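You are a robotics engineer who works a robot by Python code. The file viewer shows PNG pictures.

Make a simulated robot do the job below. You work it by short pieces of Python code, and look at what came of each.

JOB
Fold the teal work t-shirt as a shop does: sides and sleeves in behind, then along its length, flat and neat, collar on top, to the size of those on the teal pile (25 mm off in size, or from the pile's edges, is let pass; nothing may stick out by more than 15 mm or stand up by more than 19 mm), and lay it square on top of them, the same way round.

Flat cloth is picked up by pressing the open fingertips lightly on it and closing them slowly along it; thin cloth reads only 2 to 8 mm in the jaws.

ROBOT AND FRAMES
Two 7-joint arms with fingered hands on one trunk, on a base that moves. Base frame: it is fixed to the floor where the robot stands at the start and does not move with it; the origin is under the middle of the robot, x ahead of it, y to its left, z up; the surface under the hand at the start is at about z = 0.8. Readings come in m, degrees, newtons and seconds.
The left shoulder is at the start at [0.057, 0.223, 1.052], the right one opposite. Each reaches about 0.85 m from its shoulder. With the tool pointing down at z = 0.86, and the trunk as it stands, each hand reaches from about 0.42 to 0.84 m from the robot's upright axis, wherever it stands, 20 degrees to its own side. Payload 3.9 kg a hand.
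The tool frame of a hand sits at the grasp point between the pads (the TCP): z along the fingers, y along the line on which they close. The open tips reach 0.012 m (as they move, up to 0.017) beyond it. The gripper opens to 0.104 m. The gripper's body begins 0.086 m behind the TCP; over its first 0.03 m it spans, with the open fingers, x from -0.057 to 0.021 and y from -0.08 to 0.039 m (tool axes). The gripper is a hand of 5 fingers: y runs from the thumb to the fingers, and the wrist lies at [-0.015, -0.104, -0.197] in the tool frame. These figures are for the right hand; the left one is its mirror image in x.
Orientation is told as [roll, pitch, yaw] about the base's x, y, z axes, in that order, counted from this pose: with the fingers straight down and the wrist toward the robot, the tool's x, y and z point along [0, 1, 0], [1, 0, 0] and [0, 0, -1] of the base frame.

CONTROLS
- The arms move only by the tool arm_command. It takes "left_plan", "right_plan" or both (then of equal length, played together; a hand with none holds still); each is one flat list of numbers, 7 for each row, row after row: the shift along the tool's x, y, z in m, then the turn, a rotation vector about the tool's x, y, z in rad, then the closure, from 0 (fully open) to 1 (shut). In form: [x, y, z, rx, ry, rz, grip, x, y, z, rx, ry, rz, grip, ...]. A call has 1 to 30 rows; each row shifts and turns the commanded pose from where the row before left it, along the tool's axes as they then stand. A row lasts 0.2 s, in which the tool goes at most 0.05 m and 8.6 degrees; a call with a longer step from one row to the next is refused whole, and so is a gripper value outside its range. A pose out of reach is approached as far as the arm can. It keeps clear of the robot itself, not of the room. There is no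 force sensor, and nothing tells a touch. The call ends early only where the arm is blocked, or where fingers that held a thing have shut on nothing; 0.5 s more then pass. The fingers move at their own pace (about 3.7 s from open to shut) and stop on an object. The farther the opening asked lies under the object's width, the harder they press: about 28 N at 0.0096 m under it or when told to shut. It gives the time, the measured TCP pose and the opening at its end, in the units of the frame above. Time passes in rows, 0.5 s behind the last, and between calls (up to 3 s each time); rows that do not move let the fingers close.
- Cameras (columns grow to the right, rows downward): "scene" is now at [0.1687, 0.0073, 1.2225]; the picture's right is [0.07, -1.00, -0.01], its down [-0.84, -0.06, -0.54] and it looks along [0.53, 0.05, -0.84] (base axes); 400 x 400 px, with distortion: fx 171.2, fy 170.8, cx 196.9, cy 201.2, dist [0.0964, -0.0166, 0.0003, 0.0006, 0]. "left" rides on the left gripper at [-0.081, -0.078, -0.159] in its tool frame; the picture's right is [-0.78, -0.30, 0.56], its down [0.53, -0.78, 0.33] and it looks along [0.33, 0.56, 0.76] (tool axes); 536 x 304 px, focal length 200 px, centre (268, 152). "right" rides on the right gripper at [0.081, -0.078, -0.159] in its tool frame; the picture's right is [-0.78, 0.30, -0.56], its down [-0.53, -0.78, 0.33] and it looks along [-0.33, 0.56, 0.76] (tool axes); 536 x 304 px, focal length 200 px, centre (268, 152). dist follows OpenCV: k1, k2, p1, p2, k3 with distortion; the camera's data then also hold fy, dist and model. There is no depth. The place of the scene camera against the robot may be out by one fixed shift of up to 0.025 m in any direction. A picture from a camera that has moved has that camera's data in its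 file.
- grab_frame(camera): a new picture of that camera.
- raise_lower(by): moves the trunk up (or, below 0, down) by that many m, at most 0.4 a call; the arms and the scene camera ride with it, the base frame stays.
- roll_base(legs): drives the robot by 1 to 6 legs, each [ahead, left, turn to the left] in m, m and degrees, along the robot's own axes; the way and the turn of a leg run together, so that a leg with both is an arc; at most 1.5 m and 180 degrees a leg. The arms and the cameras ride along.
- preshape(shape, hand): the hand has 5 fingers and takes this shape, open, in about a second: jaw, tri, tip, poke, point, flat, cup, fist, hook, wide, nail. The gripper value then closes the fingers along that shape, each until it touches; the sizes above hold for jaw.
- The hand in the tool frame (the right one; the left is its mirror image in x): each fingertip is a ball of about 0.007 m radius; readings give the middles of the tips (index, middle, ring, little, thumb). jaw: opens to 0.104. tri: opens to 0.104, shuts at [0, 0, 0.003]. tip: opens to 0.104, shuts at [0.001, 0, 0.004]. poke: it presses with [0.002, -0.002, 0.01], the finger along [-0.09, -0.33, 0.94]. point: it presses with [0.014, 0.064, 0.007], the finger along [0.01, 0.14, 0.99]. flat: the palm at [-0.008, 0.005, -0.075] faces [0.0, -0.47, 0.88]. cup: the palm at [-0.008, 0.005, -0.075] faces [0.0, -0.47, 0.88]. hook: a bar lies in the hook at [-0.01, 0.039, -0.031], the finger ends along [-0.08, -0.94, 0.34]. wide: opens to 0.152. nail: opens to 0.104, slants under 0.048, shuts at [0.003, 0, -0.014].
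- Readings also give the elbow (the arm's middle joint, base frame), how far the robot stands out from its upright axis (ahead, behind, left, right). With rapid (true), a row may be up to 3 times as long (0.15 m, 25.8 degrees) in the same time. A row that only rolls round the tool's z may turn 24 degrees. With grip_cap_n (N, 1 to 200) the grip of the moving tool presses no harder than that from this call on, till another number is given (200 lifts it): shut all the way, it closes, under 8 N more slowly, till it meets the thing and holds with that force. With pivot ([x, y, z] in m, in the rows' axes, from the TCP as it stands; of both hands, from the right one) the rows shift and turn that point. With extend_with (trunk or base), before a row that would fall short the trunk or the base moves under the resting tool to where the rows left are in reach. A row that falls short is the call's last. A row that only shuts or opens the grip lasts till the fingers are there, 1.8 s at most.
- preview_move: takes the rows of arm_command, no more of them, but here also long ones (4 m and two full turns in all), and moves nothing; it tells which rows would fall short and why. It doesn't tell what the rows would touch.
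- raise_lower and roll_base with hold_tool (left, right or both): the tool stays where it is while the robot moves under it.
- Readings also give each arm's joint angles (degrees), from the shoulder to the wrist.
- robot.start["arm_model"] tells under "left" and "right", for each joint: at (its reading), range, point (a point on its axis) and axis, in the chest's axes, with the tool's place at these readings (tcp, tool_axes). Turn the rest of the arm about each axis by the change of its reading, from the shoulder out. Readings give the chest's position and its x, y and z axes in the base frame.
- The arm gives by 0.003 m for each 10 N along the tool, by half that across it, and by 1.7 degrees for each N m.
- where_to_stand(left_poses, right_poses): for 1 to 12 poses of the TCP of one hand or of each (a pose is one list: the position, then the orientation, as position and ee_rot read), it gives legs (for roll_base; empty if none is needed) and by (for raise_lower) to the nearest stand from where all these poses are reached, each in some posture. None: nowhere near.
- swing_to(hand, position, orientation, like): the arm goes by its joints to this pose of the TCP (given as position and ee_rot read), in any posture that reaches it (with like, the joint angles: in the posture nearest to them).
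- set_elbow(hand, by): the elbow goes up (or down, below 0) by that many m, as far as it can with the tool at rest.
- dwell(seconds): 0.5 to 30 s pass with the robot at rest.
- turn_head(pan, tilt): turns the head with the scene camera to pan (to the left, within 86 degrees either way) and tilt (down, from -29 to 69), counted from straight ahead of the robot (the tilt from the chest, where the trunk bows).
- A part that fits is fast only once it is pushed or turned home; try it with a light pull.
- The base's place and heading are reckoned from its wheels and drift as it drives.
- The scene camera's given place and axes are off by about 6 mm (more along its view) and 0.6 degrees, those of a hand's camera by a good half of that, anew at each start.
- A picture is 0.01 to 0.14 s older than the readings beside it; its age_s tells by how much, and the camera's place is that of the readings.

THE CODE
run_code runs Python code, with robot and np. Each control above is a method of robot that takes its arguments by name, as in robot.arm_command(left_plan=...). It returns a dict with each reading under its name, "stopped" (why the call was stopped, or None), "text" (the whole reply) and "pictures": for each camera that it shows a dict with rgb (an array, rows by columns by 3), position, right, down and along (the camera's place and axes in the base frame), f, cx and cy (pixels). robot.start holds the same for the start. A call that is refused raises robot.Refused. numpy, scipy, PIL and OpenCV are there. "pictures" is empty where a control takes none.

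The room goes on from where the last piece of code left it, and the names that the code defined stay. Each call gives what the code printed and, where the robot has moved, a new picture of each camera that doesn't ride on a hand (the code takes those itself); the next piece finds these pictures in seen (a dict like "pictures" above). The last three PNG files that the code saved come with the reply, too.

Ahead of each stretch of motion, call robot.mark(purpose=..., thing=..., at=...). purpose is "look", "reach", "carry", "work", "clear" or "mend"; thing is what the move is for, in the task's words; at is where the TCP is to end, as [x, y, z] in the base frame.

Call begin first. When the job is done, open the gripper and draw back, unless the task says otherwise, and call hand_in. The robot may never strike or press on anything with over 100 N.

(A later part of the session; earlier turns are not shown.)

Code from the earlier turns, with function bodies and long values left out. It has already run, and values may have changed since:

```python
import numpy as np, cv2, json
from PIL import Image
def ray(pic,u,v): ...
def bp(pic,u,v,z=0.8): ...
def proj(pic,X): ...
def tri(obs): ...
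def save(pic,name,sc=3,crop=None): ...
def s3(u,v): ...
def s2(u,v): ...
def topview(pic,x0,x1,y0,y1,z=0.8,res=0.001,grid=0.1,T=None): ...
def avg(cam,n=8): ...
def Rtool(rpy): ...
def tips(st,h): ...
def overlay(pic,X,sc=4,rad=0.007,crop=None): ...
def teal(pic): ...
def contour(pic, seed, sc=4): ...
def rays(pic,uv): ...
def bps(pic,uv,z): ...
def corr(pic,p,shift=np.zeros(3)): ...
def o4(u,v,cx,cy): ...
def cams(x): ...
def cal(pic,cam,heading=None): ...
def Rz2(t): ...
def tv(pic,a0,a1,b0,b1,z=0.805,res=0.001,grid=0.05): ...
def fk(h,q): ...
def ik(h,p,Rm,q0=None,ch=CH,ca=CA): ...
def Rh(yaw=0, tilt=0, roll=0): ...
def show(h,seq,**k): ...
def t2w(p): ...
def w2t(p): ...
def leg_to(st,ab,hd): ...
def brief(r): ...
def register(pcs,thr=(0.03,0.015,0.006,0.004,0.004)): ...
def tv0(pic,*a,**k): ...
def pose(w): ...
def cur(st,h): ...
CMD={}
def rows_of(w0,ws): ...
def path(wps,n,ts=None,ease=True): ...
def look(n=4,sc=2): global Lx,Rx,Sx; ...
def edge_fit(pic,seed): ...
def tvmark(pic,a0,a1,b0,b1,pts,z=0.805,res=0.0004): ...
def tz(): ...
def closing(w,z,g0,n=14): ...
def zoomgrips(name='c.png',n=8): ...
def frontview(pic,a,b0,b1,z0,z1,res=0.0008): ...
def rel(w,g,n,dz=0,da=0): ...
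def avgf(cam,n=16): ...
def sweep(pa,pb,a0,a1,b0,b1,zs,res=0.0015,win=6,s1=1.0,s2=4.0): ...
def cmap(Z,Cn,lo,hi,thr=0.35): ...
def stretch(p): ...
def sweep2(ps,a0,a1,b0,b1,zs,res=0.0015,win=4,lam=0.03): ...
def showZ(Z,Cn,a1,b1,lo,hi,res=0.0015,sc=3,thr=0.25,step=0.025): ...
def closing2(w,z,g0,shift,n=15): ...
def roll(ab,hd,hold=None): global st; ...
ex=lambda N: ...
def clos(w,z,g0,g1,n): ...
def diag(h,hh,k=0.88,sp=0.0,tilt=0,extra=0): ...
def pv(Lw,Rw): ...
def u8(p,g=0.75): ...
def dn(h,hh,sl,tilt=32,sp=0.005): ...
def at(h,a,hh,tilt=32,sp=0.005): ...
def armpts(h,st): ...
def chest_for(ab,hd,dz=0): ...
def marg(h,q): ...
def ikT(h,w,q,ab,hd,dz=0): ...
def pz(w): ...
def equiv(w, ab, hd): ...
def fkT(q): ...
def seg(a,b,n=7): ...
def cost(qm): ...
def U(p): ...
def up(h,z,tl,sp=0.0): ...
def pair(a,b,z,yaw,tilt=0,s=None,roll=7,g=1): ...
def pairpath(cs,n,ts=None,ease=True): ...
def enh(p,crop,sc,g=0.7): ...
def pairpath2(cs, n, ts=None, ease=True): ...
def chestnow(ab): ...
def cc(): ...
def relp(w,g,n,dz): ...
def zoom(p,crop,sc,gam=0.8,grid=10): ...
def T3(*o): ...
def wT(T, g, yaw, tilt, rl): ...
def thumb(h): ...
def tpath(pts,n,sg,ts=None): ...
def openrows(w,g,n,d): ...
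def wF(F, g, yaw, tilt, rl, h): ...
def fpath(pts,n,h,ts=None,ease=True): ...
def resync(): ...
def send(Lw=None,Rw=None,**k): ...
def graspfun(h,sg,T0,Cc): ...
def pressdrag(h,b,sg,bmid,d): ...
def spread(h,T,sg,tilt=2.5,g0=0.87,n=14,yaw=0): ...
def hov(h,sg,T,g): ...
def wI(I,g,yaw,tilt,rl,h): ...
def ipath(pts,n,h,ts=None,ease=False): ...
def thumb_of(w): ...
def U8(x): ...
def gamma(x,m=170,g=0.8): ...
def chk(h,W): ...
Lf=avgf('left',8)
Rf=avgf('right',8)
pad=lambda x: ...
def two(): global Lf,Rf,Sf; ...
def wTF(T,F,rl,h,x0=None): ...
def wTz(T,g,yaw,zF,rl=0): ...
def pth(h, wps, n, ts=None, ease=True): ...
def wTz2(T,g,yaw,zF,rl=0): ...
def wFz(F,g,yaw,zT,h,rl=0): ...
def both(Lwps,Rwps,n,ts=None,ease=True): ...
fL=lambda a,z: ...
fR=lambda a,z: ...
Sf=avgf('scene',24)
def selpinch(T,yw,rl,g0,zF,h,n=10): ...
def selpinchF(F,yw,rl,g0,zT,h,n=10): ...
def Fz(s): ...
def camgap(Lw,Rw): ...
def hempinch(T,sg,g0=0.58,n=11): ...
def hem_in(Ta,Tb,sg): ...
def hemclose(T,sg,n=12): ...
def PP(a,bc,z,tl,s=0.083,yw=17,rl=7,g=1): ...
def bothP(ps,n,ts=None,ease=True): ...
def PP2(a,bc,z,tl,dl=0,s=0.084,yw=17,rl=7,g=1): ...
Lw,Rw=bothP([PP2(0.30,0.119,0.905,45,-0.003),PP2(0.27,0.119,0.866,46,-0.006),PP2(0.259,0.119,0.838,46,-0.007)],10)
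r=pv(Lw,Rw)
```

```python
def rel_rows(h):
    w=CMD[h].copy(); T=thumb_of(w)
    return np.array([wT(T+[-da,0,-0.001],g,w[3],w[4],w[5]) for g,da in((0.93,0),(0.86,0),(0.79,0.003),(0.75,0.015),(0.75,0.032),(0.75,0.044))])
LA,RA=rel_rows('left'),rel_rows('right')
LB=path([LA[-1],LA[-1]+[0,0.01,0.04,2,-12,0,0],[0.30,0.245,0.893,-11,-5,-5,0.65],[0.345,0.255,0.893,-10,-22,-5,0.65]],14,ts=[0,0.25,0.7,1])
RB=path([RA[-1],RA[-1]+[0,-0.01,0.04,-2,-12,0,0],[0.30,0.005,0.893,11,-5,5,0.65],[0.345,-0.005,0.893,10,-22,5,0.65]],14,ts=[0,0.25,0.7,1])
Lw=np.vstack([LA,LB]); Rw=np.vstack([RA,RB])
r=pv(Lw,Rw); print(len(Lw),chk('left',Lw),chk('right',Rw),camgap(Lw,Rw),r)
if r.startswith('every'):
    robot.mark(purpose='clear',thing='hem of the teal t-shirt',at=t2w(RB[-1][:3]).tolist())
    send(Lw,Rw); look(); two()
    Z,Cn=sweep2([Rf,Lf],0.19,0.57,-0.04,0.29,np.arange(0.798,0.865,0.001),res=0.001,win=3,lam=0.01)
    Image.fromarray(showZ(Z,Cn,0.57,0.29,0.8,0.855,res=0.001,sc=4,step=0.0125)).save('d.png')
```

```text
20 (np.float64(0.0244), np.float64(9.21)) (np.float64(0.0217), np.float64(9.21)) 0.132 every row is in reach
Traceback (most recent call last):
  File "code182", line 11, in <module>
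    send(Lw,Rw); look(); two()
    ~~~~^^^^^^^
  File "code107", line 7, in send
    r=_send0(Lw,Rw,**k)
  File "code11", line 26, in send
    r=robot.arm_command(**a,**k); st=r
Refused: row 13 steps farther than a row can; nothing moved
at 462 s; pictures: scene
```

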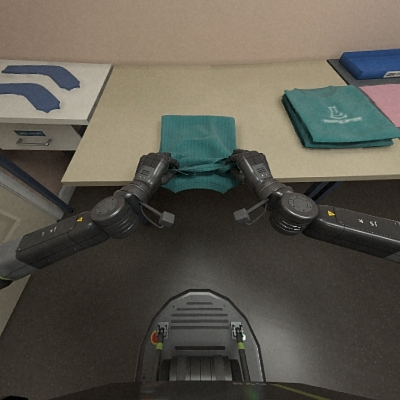

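```python
LB=path([LA[-1],LA[-1]+[0,0.01,0.04,2,-12,0,0],[0.30,0.245,0.893,-11,-5,-5,0.65],[0.345,0.255,0.893,-10,-22,-5,0.65]],16,ts=[0,0.25,0.72,1])
RB=path([RA[-1],RA[-1]+[0,-0.01,0.04,-2,-12,0,0],[0.30,0.005,0.893,11,-5,5,0.65],[0.345,-0.005,0.893,10,-22,5,0.65]],16,ts=[0,0.25,0.72,1])
Lw=np.vstack([LA,LB]); Rw=np.vstack([RA,RB])
def ok(Lw,Rw,verbose=True):
    cs=[chk(h,W) for h,W in(('left',Lw),('right',Rw)) if W is not None]; n=len(Lw if Lw is not None else Rw)
    cg=camgap(Lw,Rw) if Lw is not None and Rw is not None else 1
    good=n<=30 and max(c[0] for c in cs)<0.05 and max(c[1] for c in cs)<8.55 and cg>0.062
    r=pv(Lw,Rw) if n<=30 else 'too many rows'
    if verbose: print(n,cs,cg,r)
    return good and r.startswith('every')
if ok(Lw,Rw):
    send(Lw,Rw); look(); two()
    Z,Cn=sweep2([Rf,Lf],0.19,0.57,-0.04,0.29,np.arange(0.798,0.865,0.001),res=0.001,win=3,lam=0.01)
    Image.fromarray(showZ(Z,Cn,0.57,0.29,0.8,0.855,res=0.001,sc=4,step=0.0125)).save('d.png')
```

```text
22 [(np.float64(0.0206), np.float64(7.62)), (np.float64(0.0182), np.float64(7.62))] 0.132 every row is in reach
t 467.3 stopped None base [-0.2179, 0.1924, -16.9] chest [-0.2016, 0.1855, 1.0608]
  left [0.3442 0.2547 0.8932] [-5.0, 21.9, np.float64(-10.1)] gap 0.0359 q [89.6, 23.2, -59.5, 69.1, 67.0, -95.6, 31.2]
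  right [ 0.3437 -0.0051  0.8923] [5.3, 21.9, np.float64(10.2)] gap 0.0365 q [95.7, 25.5, -71.7, 69.3, 76.3, -89.1, 34.2]
at 467 s; pictures: scene, a.png, b.png, d.png
```

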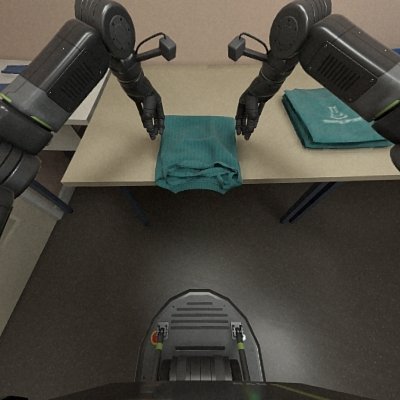

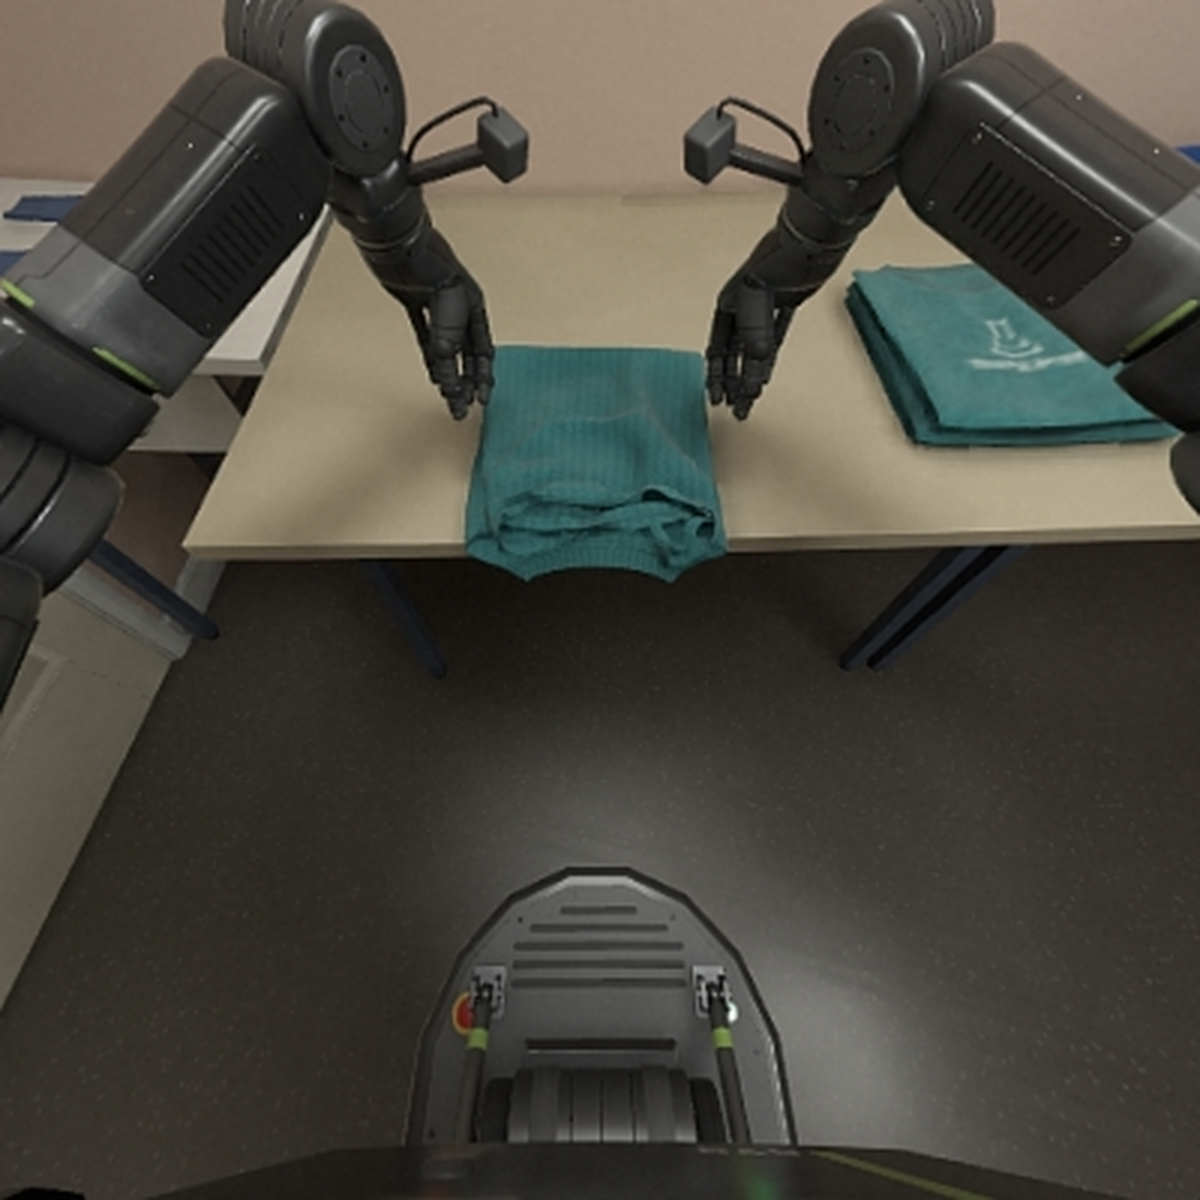

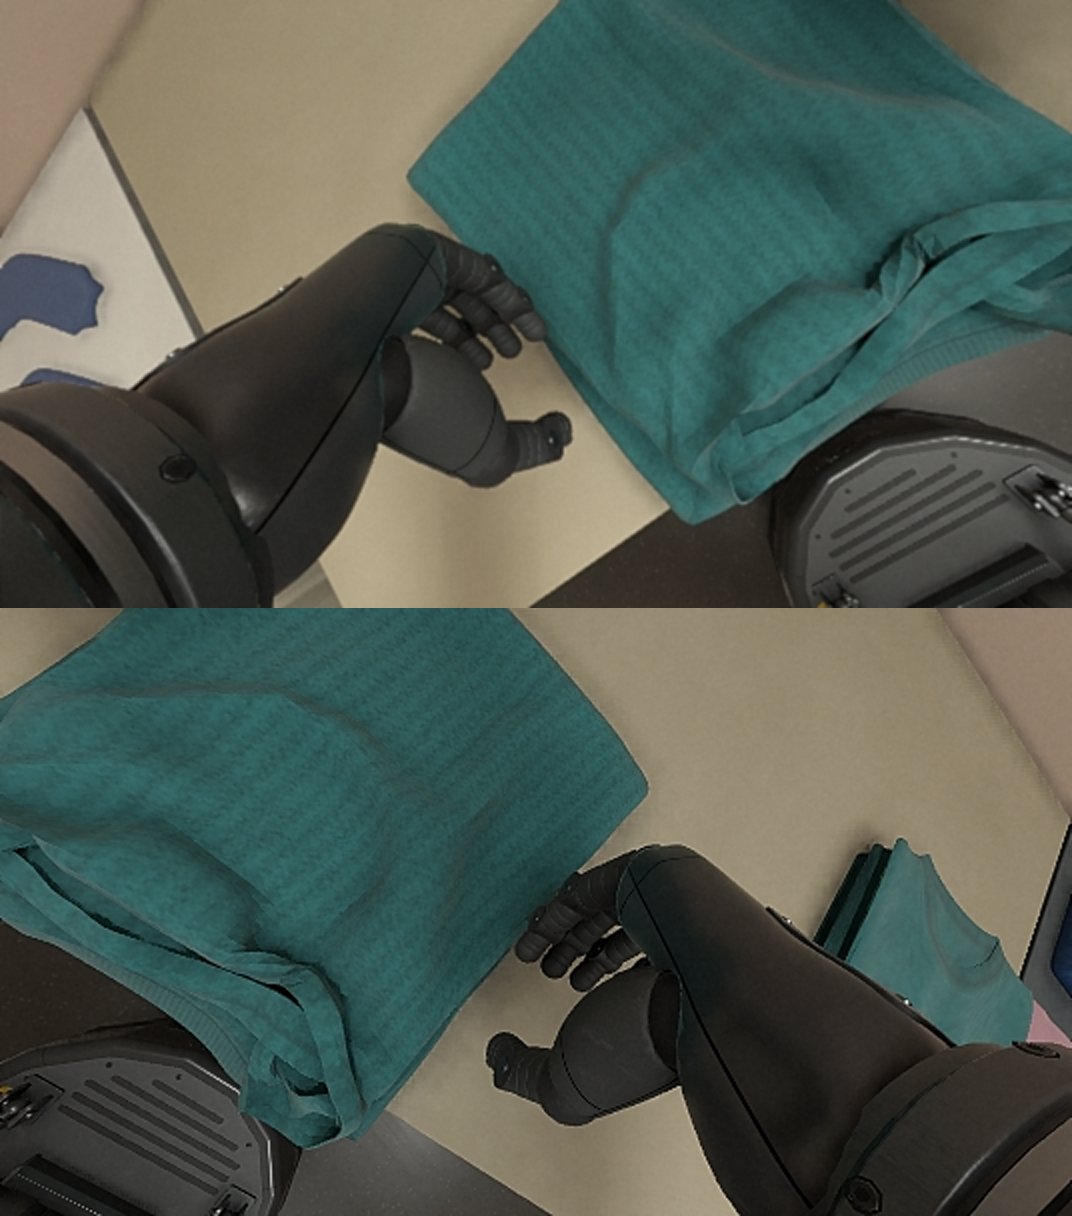

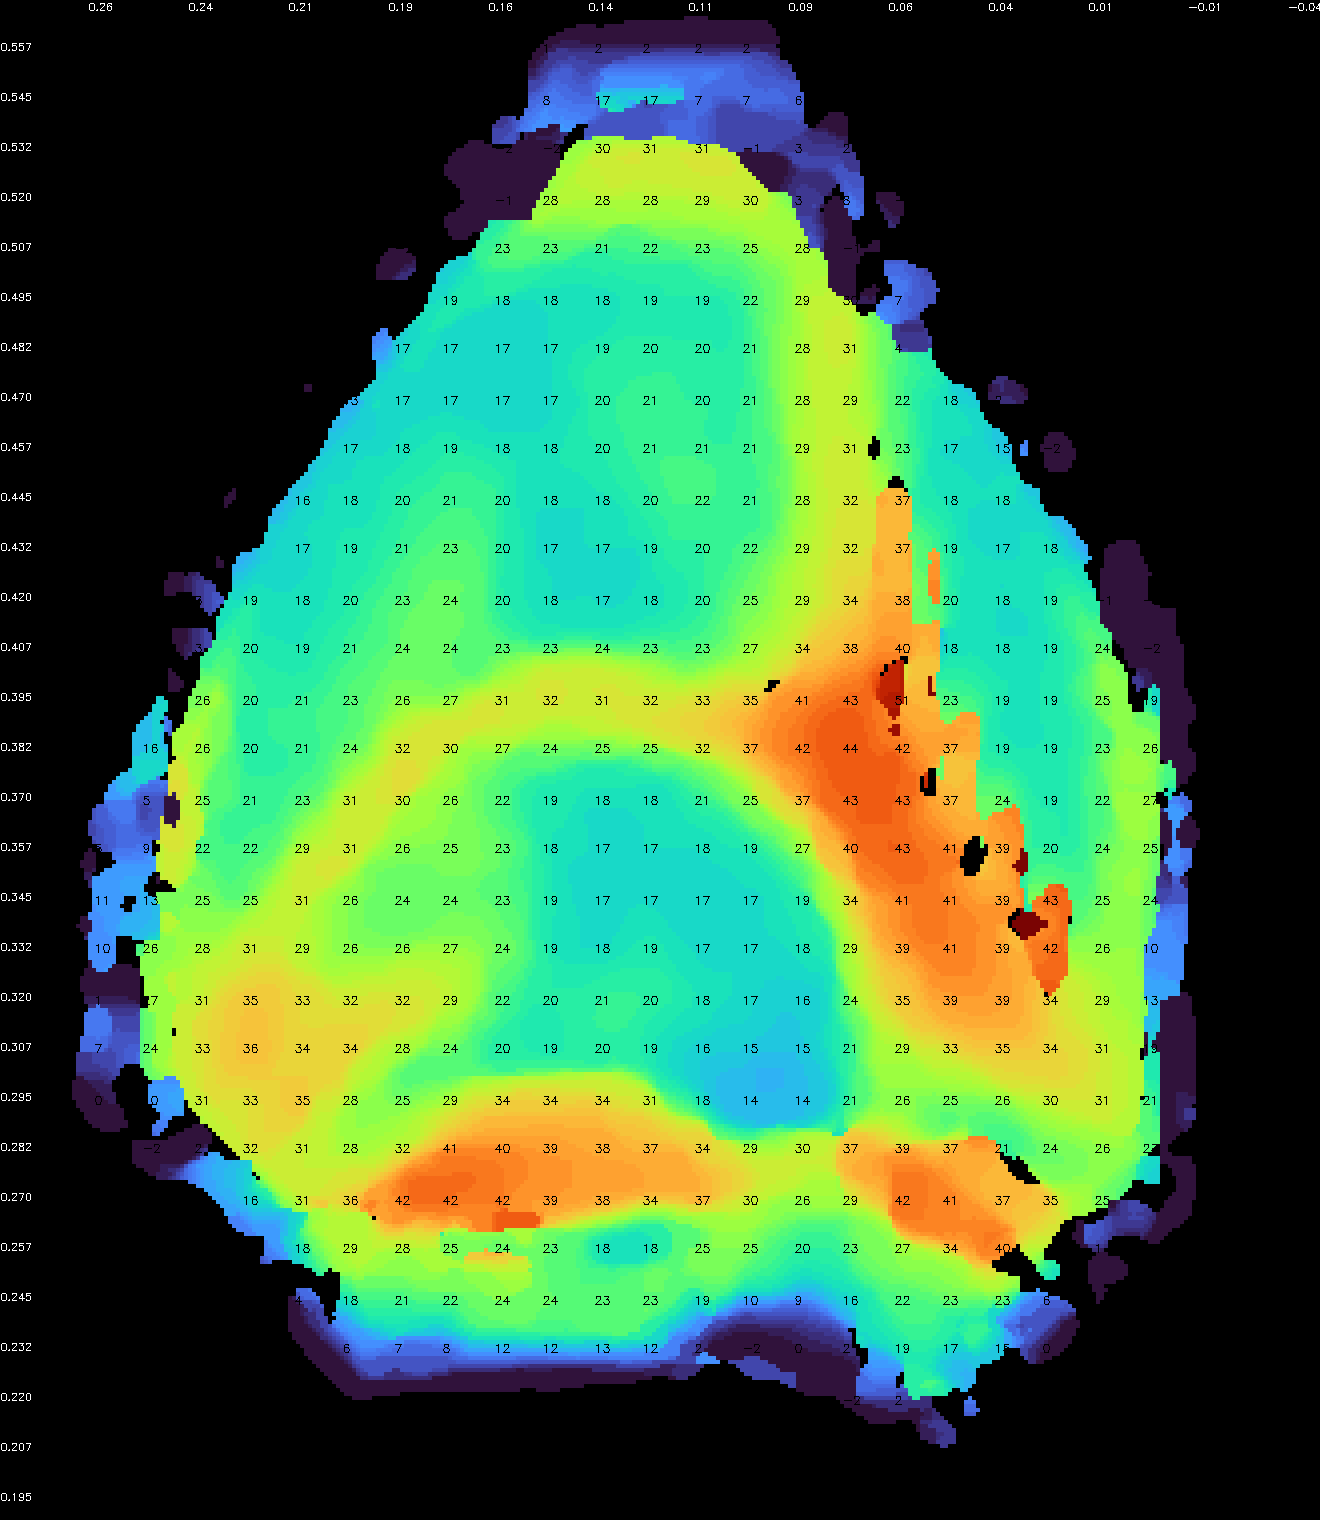

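```python
Lf=avgf('left',16); Rf=avgf('right',16); Sf=avgf('scene',24)
def enh(p,crop,sc,m=130,g=1.0):
    x=zoom(p,crop,sc,gam=1.0).astype('f'); y=x[...,1]; lo,hi=np.percentile(y,1),np.percentile(y,93)
    return np.clip((x-lo*0.7)/(hi-lo*0.7)*235,0,255).astype('uint8')
Image.fromarray(enh(Lf,(310,80,536,275),7)).save('c.png')
Image.fromarray(enh(Rf,(0,80,226,280),7)).save('d.png')
Image.fromarray(enh(Sf,(150,140,250,200),16)).save('e.png')
```

```text
at 467 s; pictures: c.png, d.png, e.png
```

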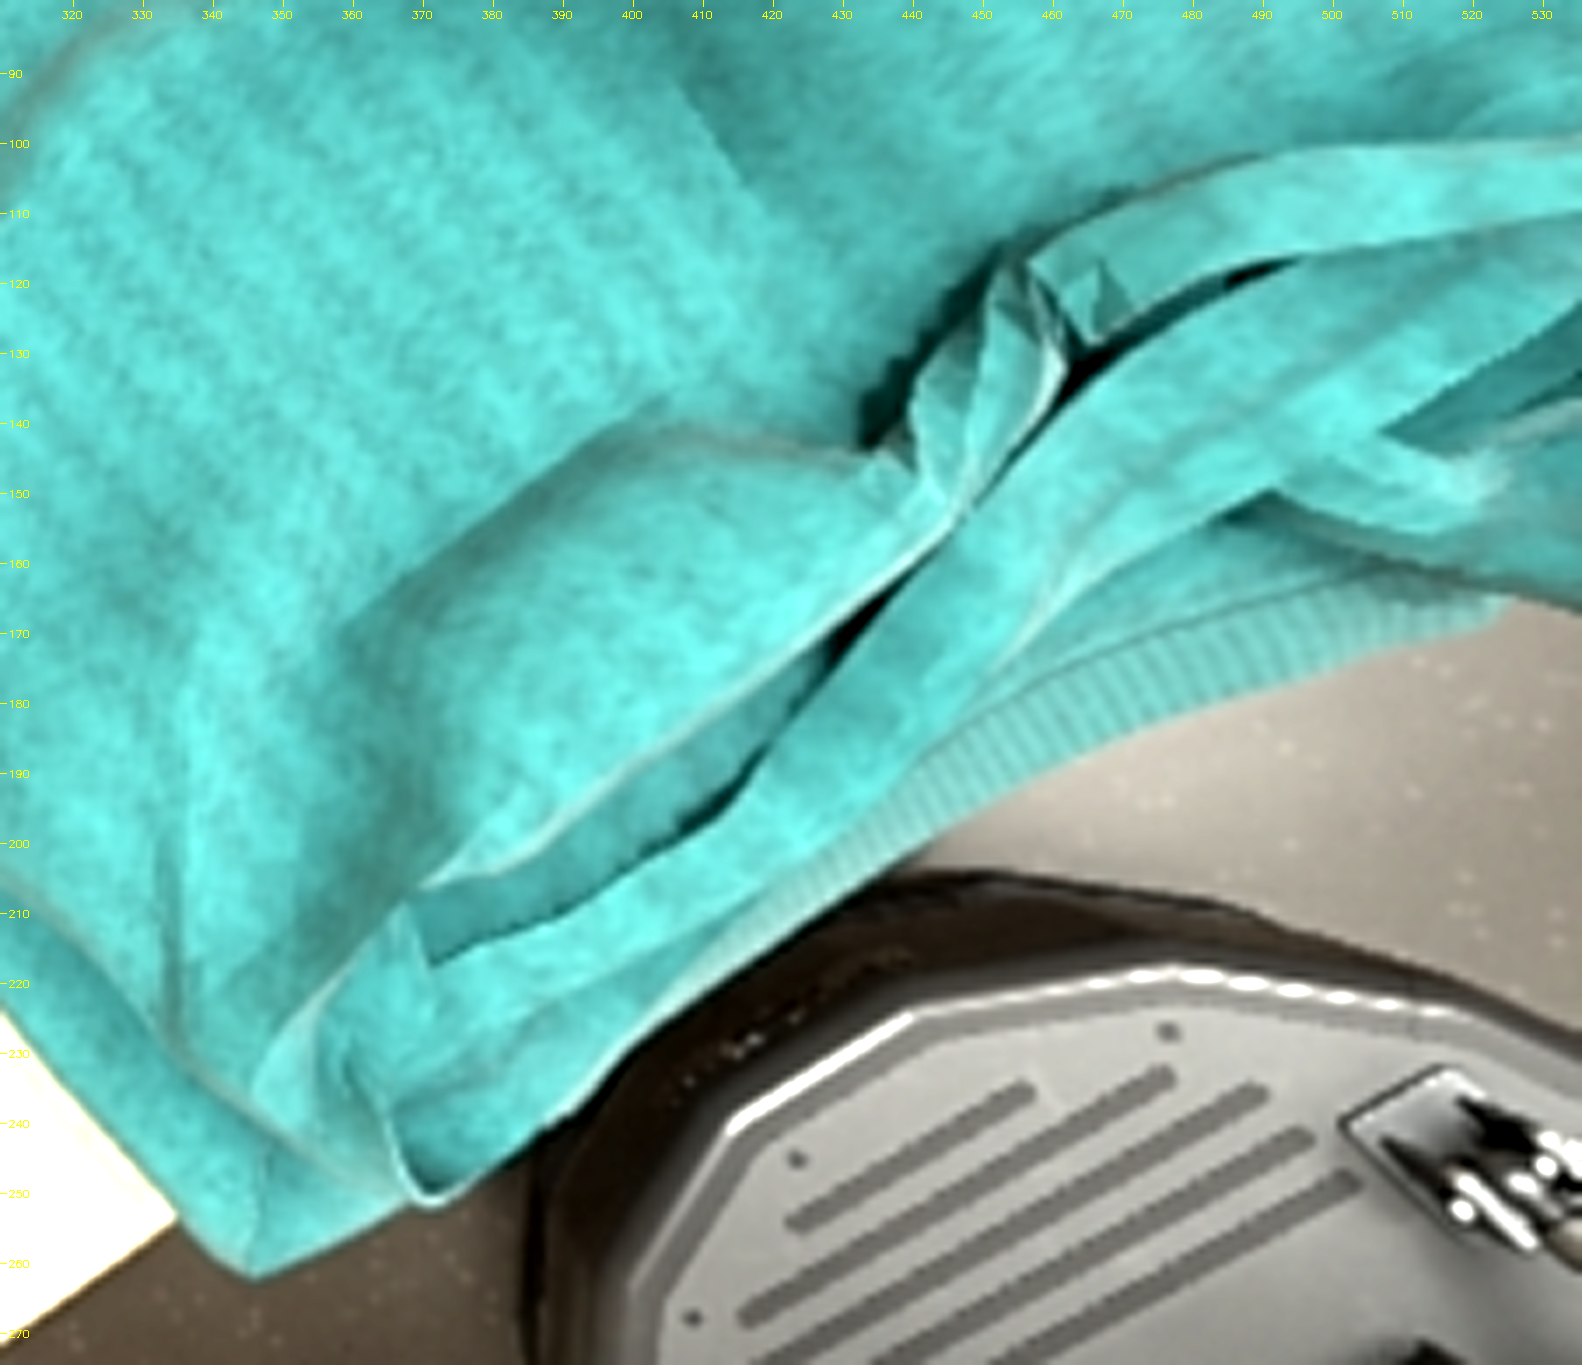

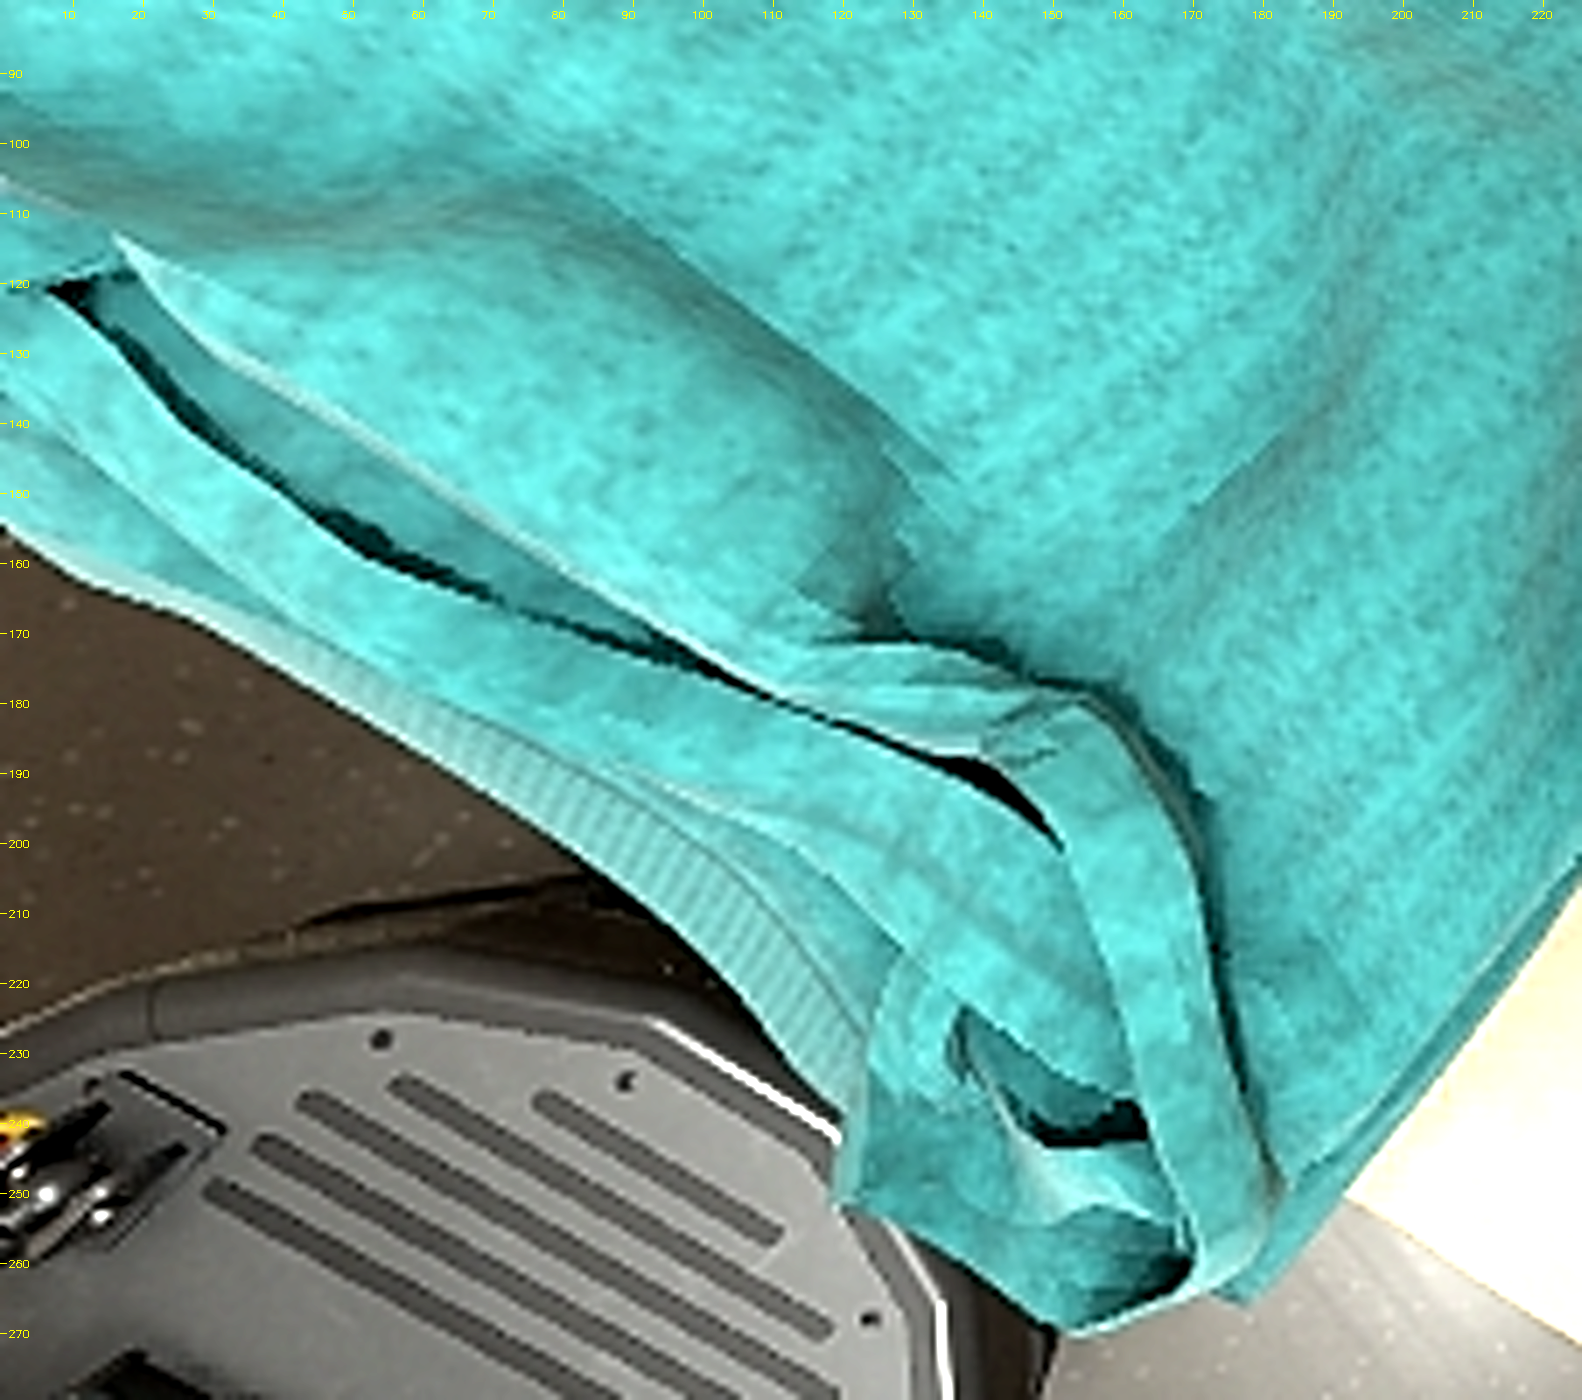

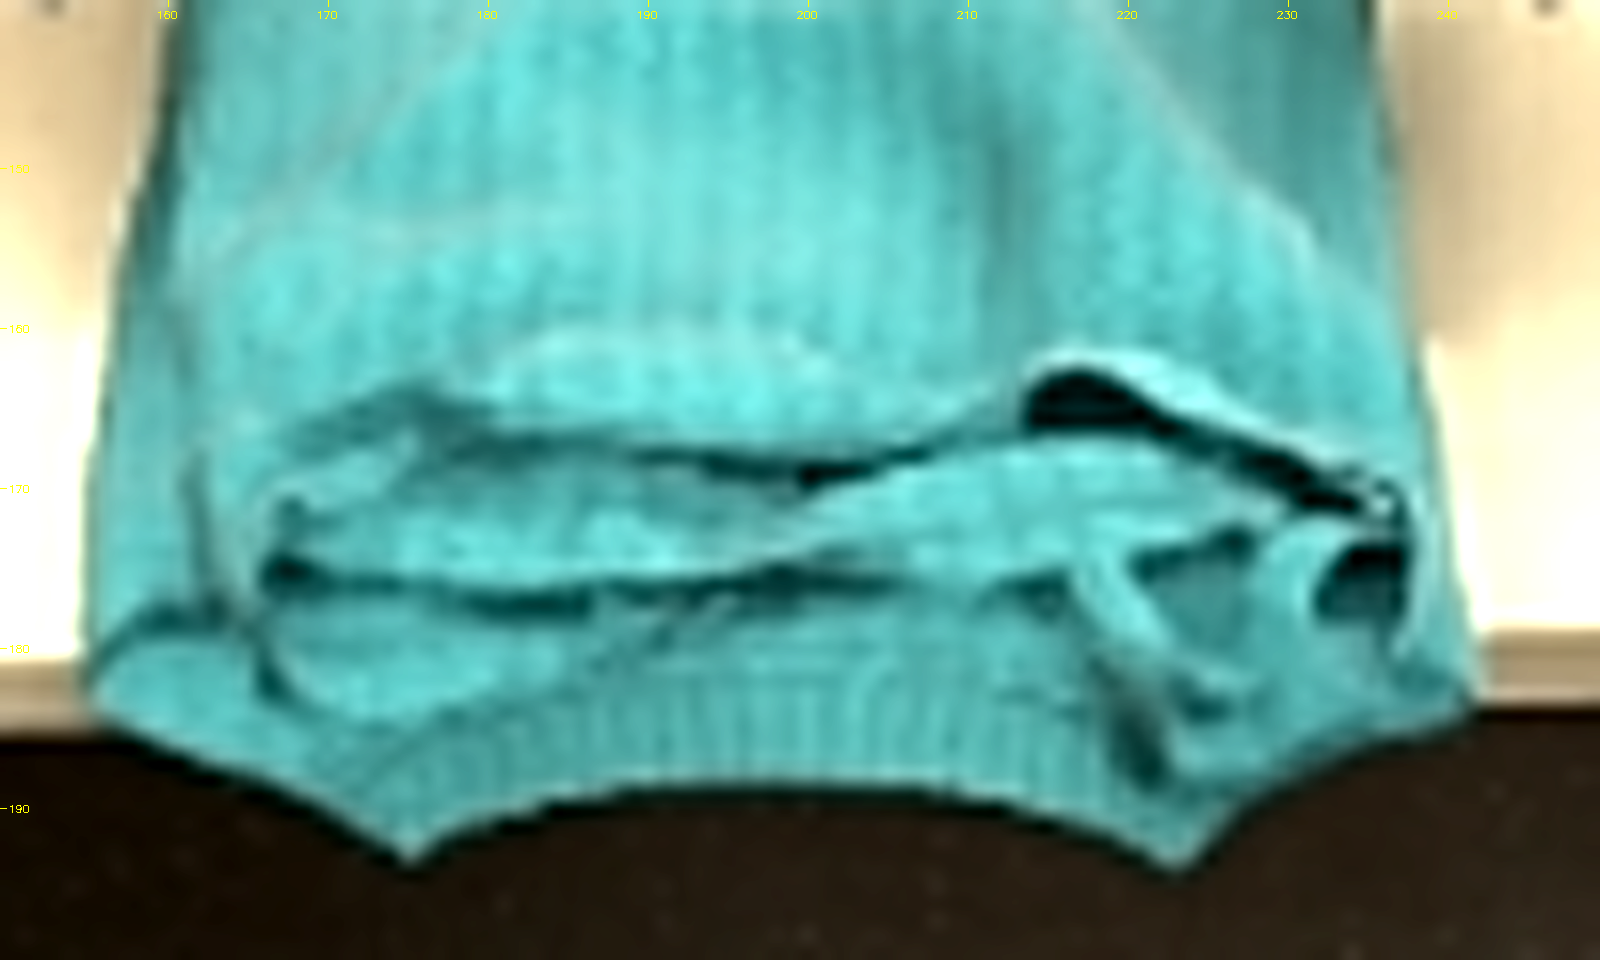

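```python
import inspect
two()
zs=np.arange(0.80,0.856,0.001)
Z,Cn=sweep2([Rf,Lf],0.20,0.56,-0.02,0.28,zs,res=0.001,win=3,lam=0.01)
Image.fromarray(showZ(Z,Cn,0.56,0.28,0.81,0.845,res=0.001,sc=4,step=0.0125)).save('z.png')
Image.fromarray(np.vstack([cv2.resize(np.clip(p['rgb'],0,255).astype('u1'),None,fx=2.5,fy=2.5,interpolation=cv2.INTER_CUBIC) for p in(Lf,Rf)])).save('b.png')
Image.fromarray(cv2.resize(np.clip(Sf['rgb'],0,255).astype('u1'),None,fx=3,fy=3,interpolation=cv2.INTER_CUBIC)).save('a.png')
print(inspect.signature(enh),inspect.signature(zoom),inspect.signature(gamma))
```

```text
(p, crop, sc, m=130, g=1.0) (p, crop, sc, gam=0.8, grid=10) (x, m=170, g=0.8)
at 467 s; pictures: z.png, b.png, a.png
```

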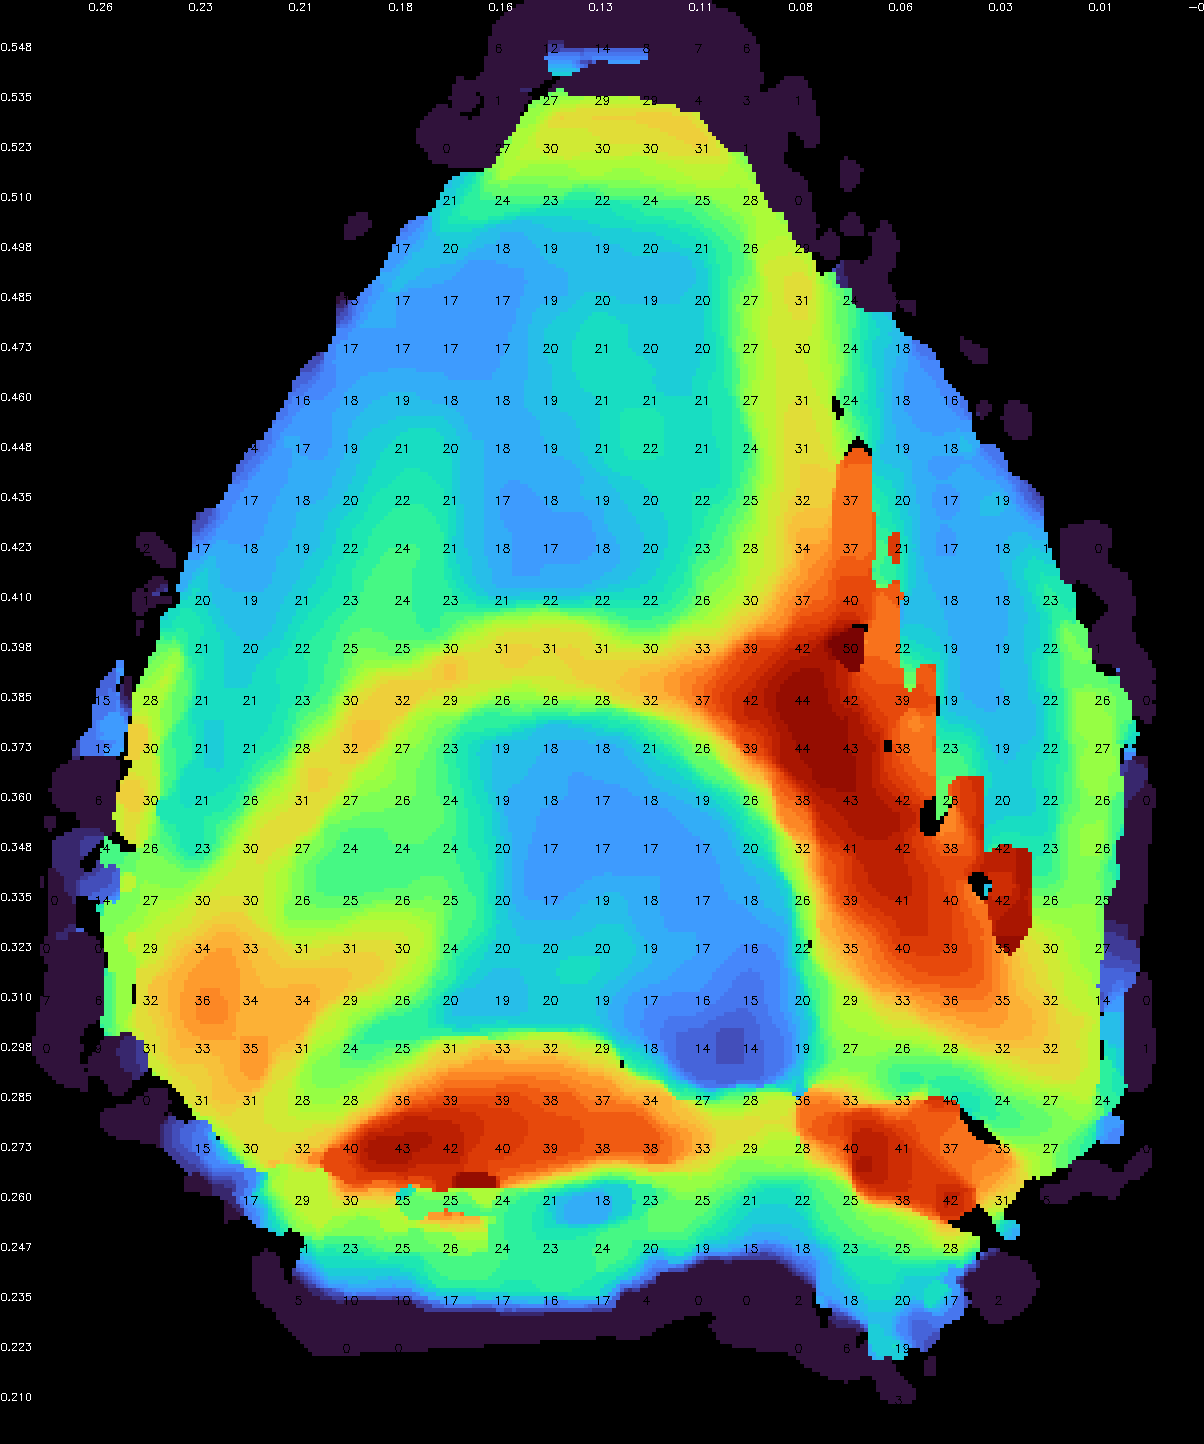

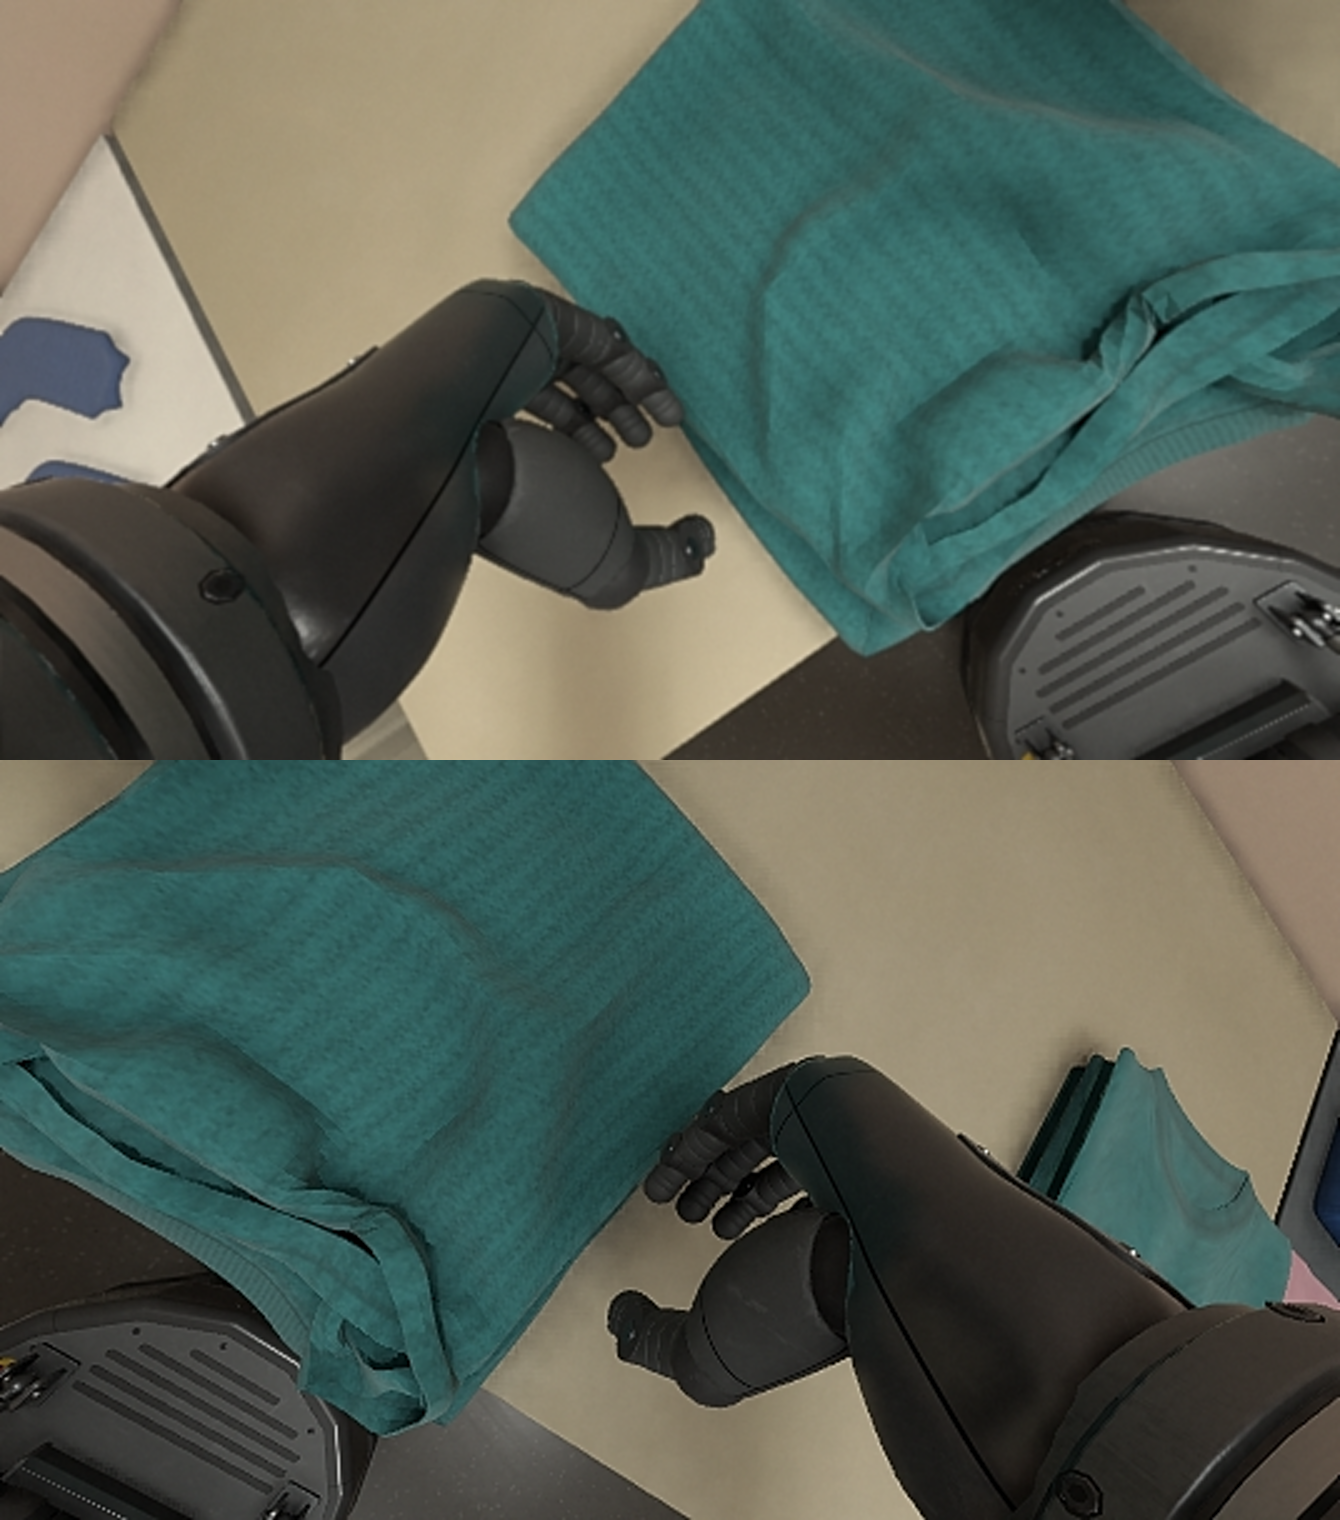

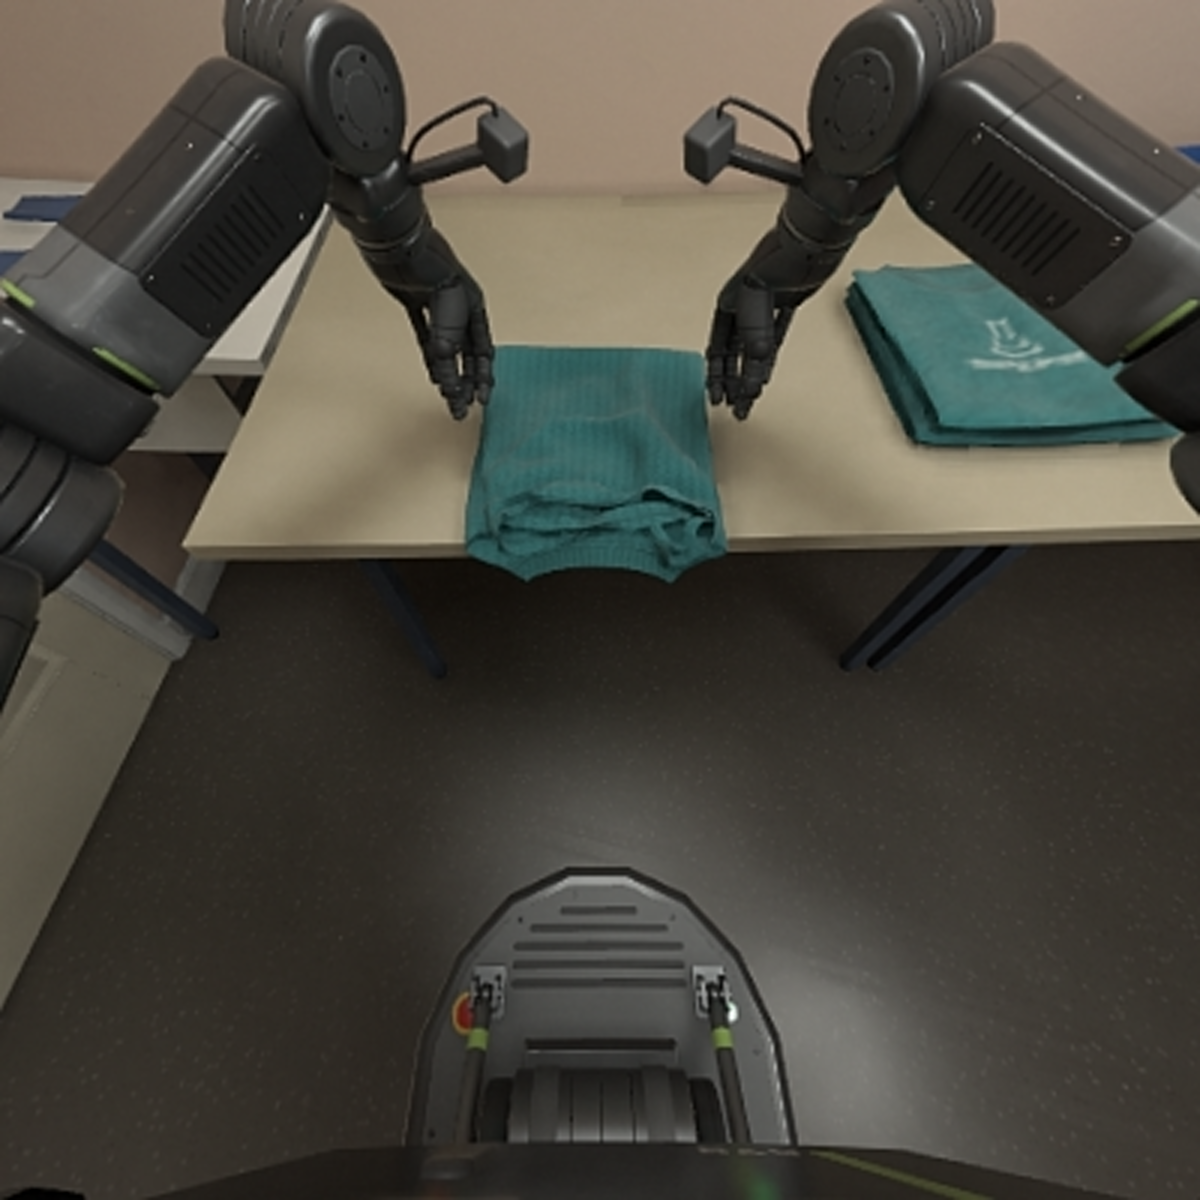

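```python
def sv(x,n):
    (x if isinstance(x,Image.Image) else Image.fromarray(x)).save(n)
sv(enh(Lf,(320,70,536,275),7),'l.png'); sv(enh(Rf,(0,80,216,285),7),'r.png'); sv(enh(Sf,(145,105,255,200),13),'s.png')
```

```text
at 467 s; pictures: l.png, r.png, s.png
```

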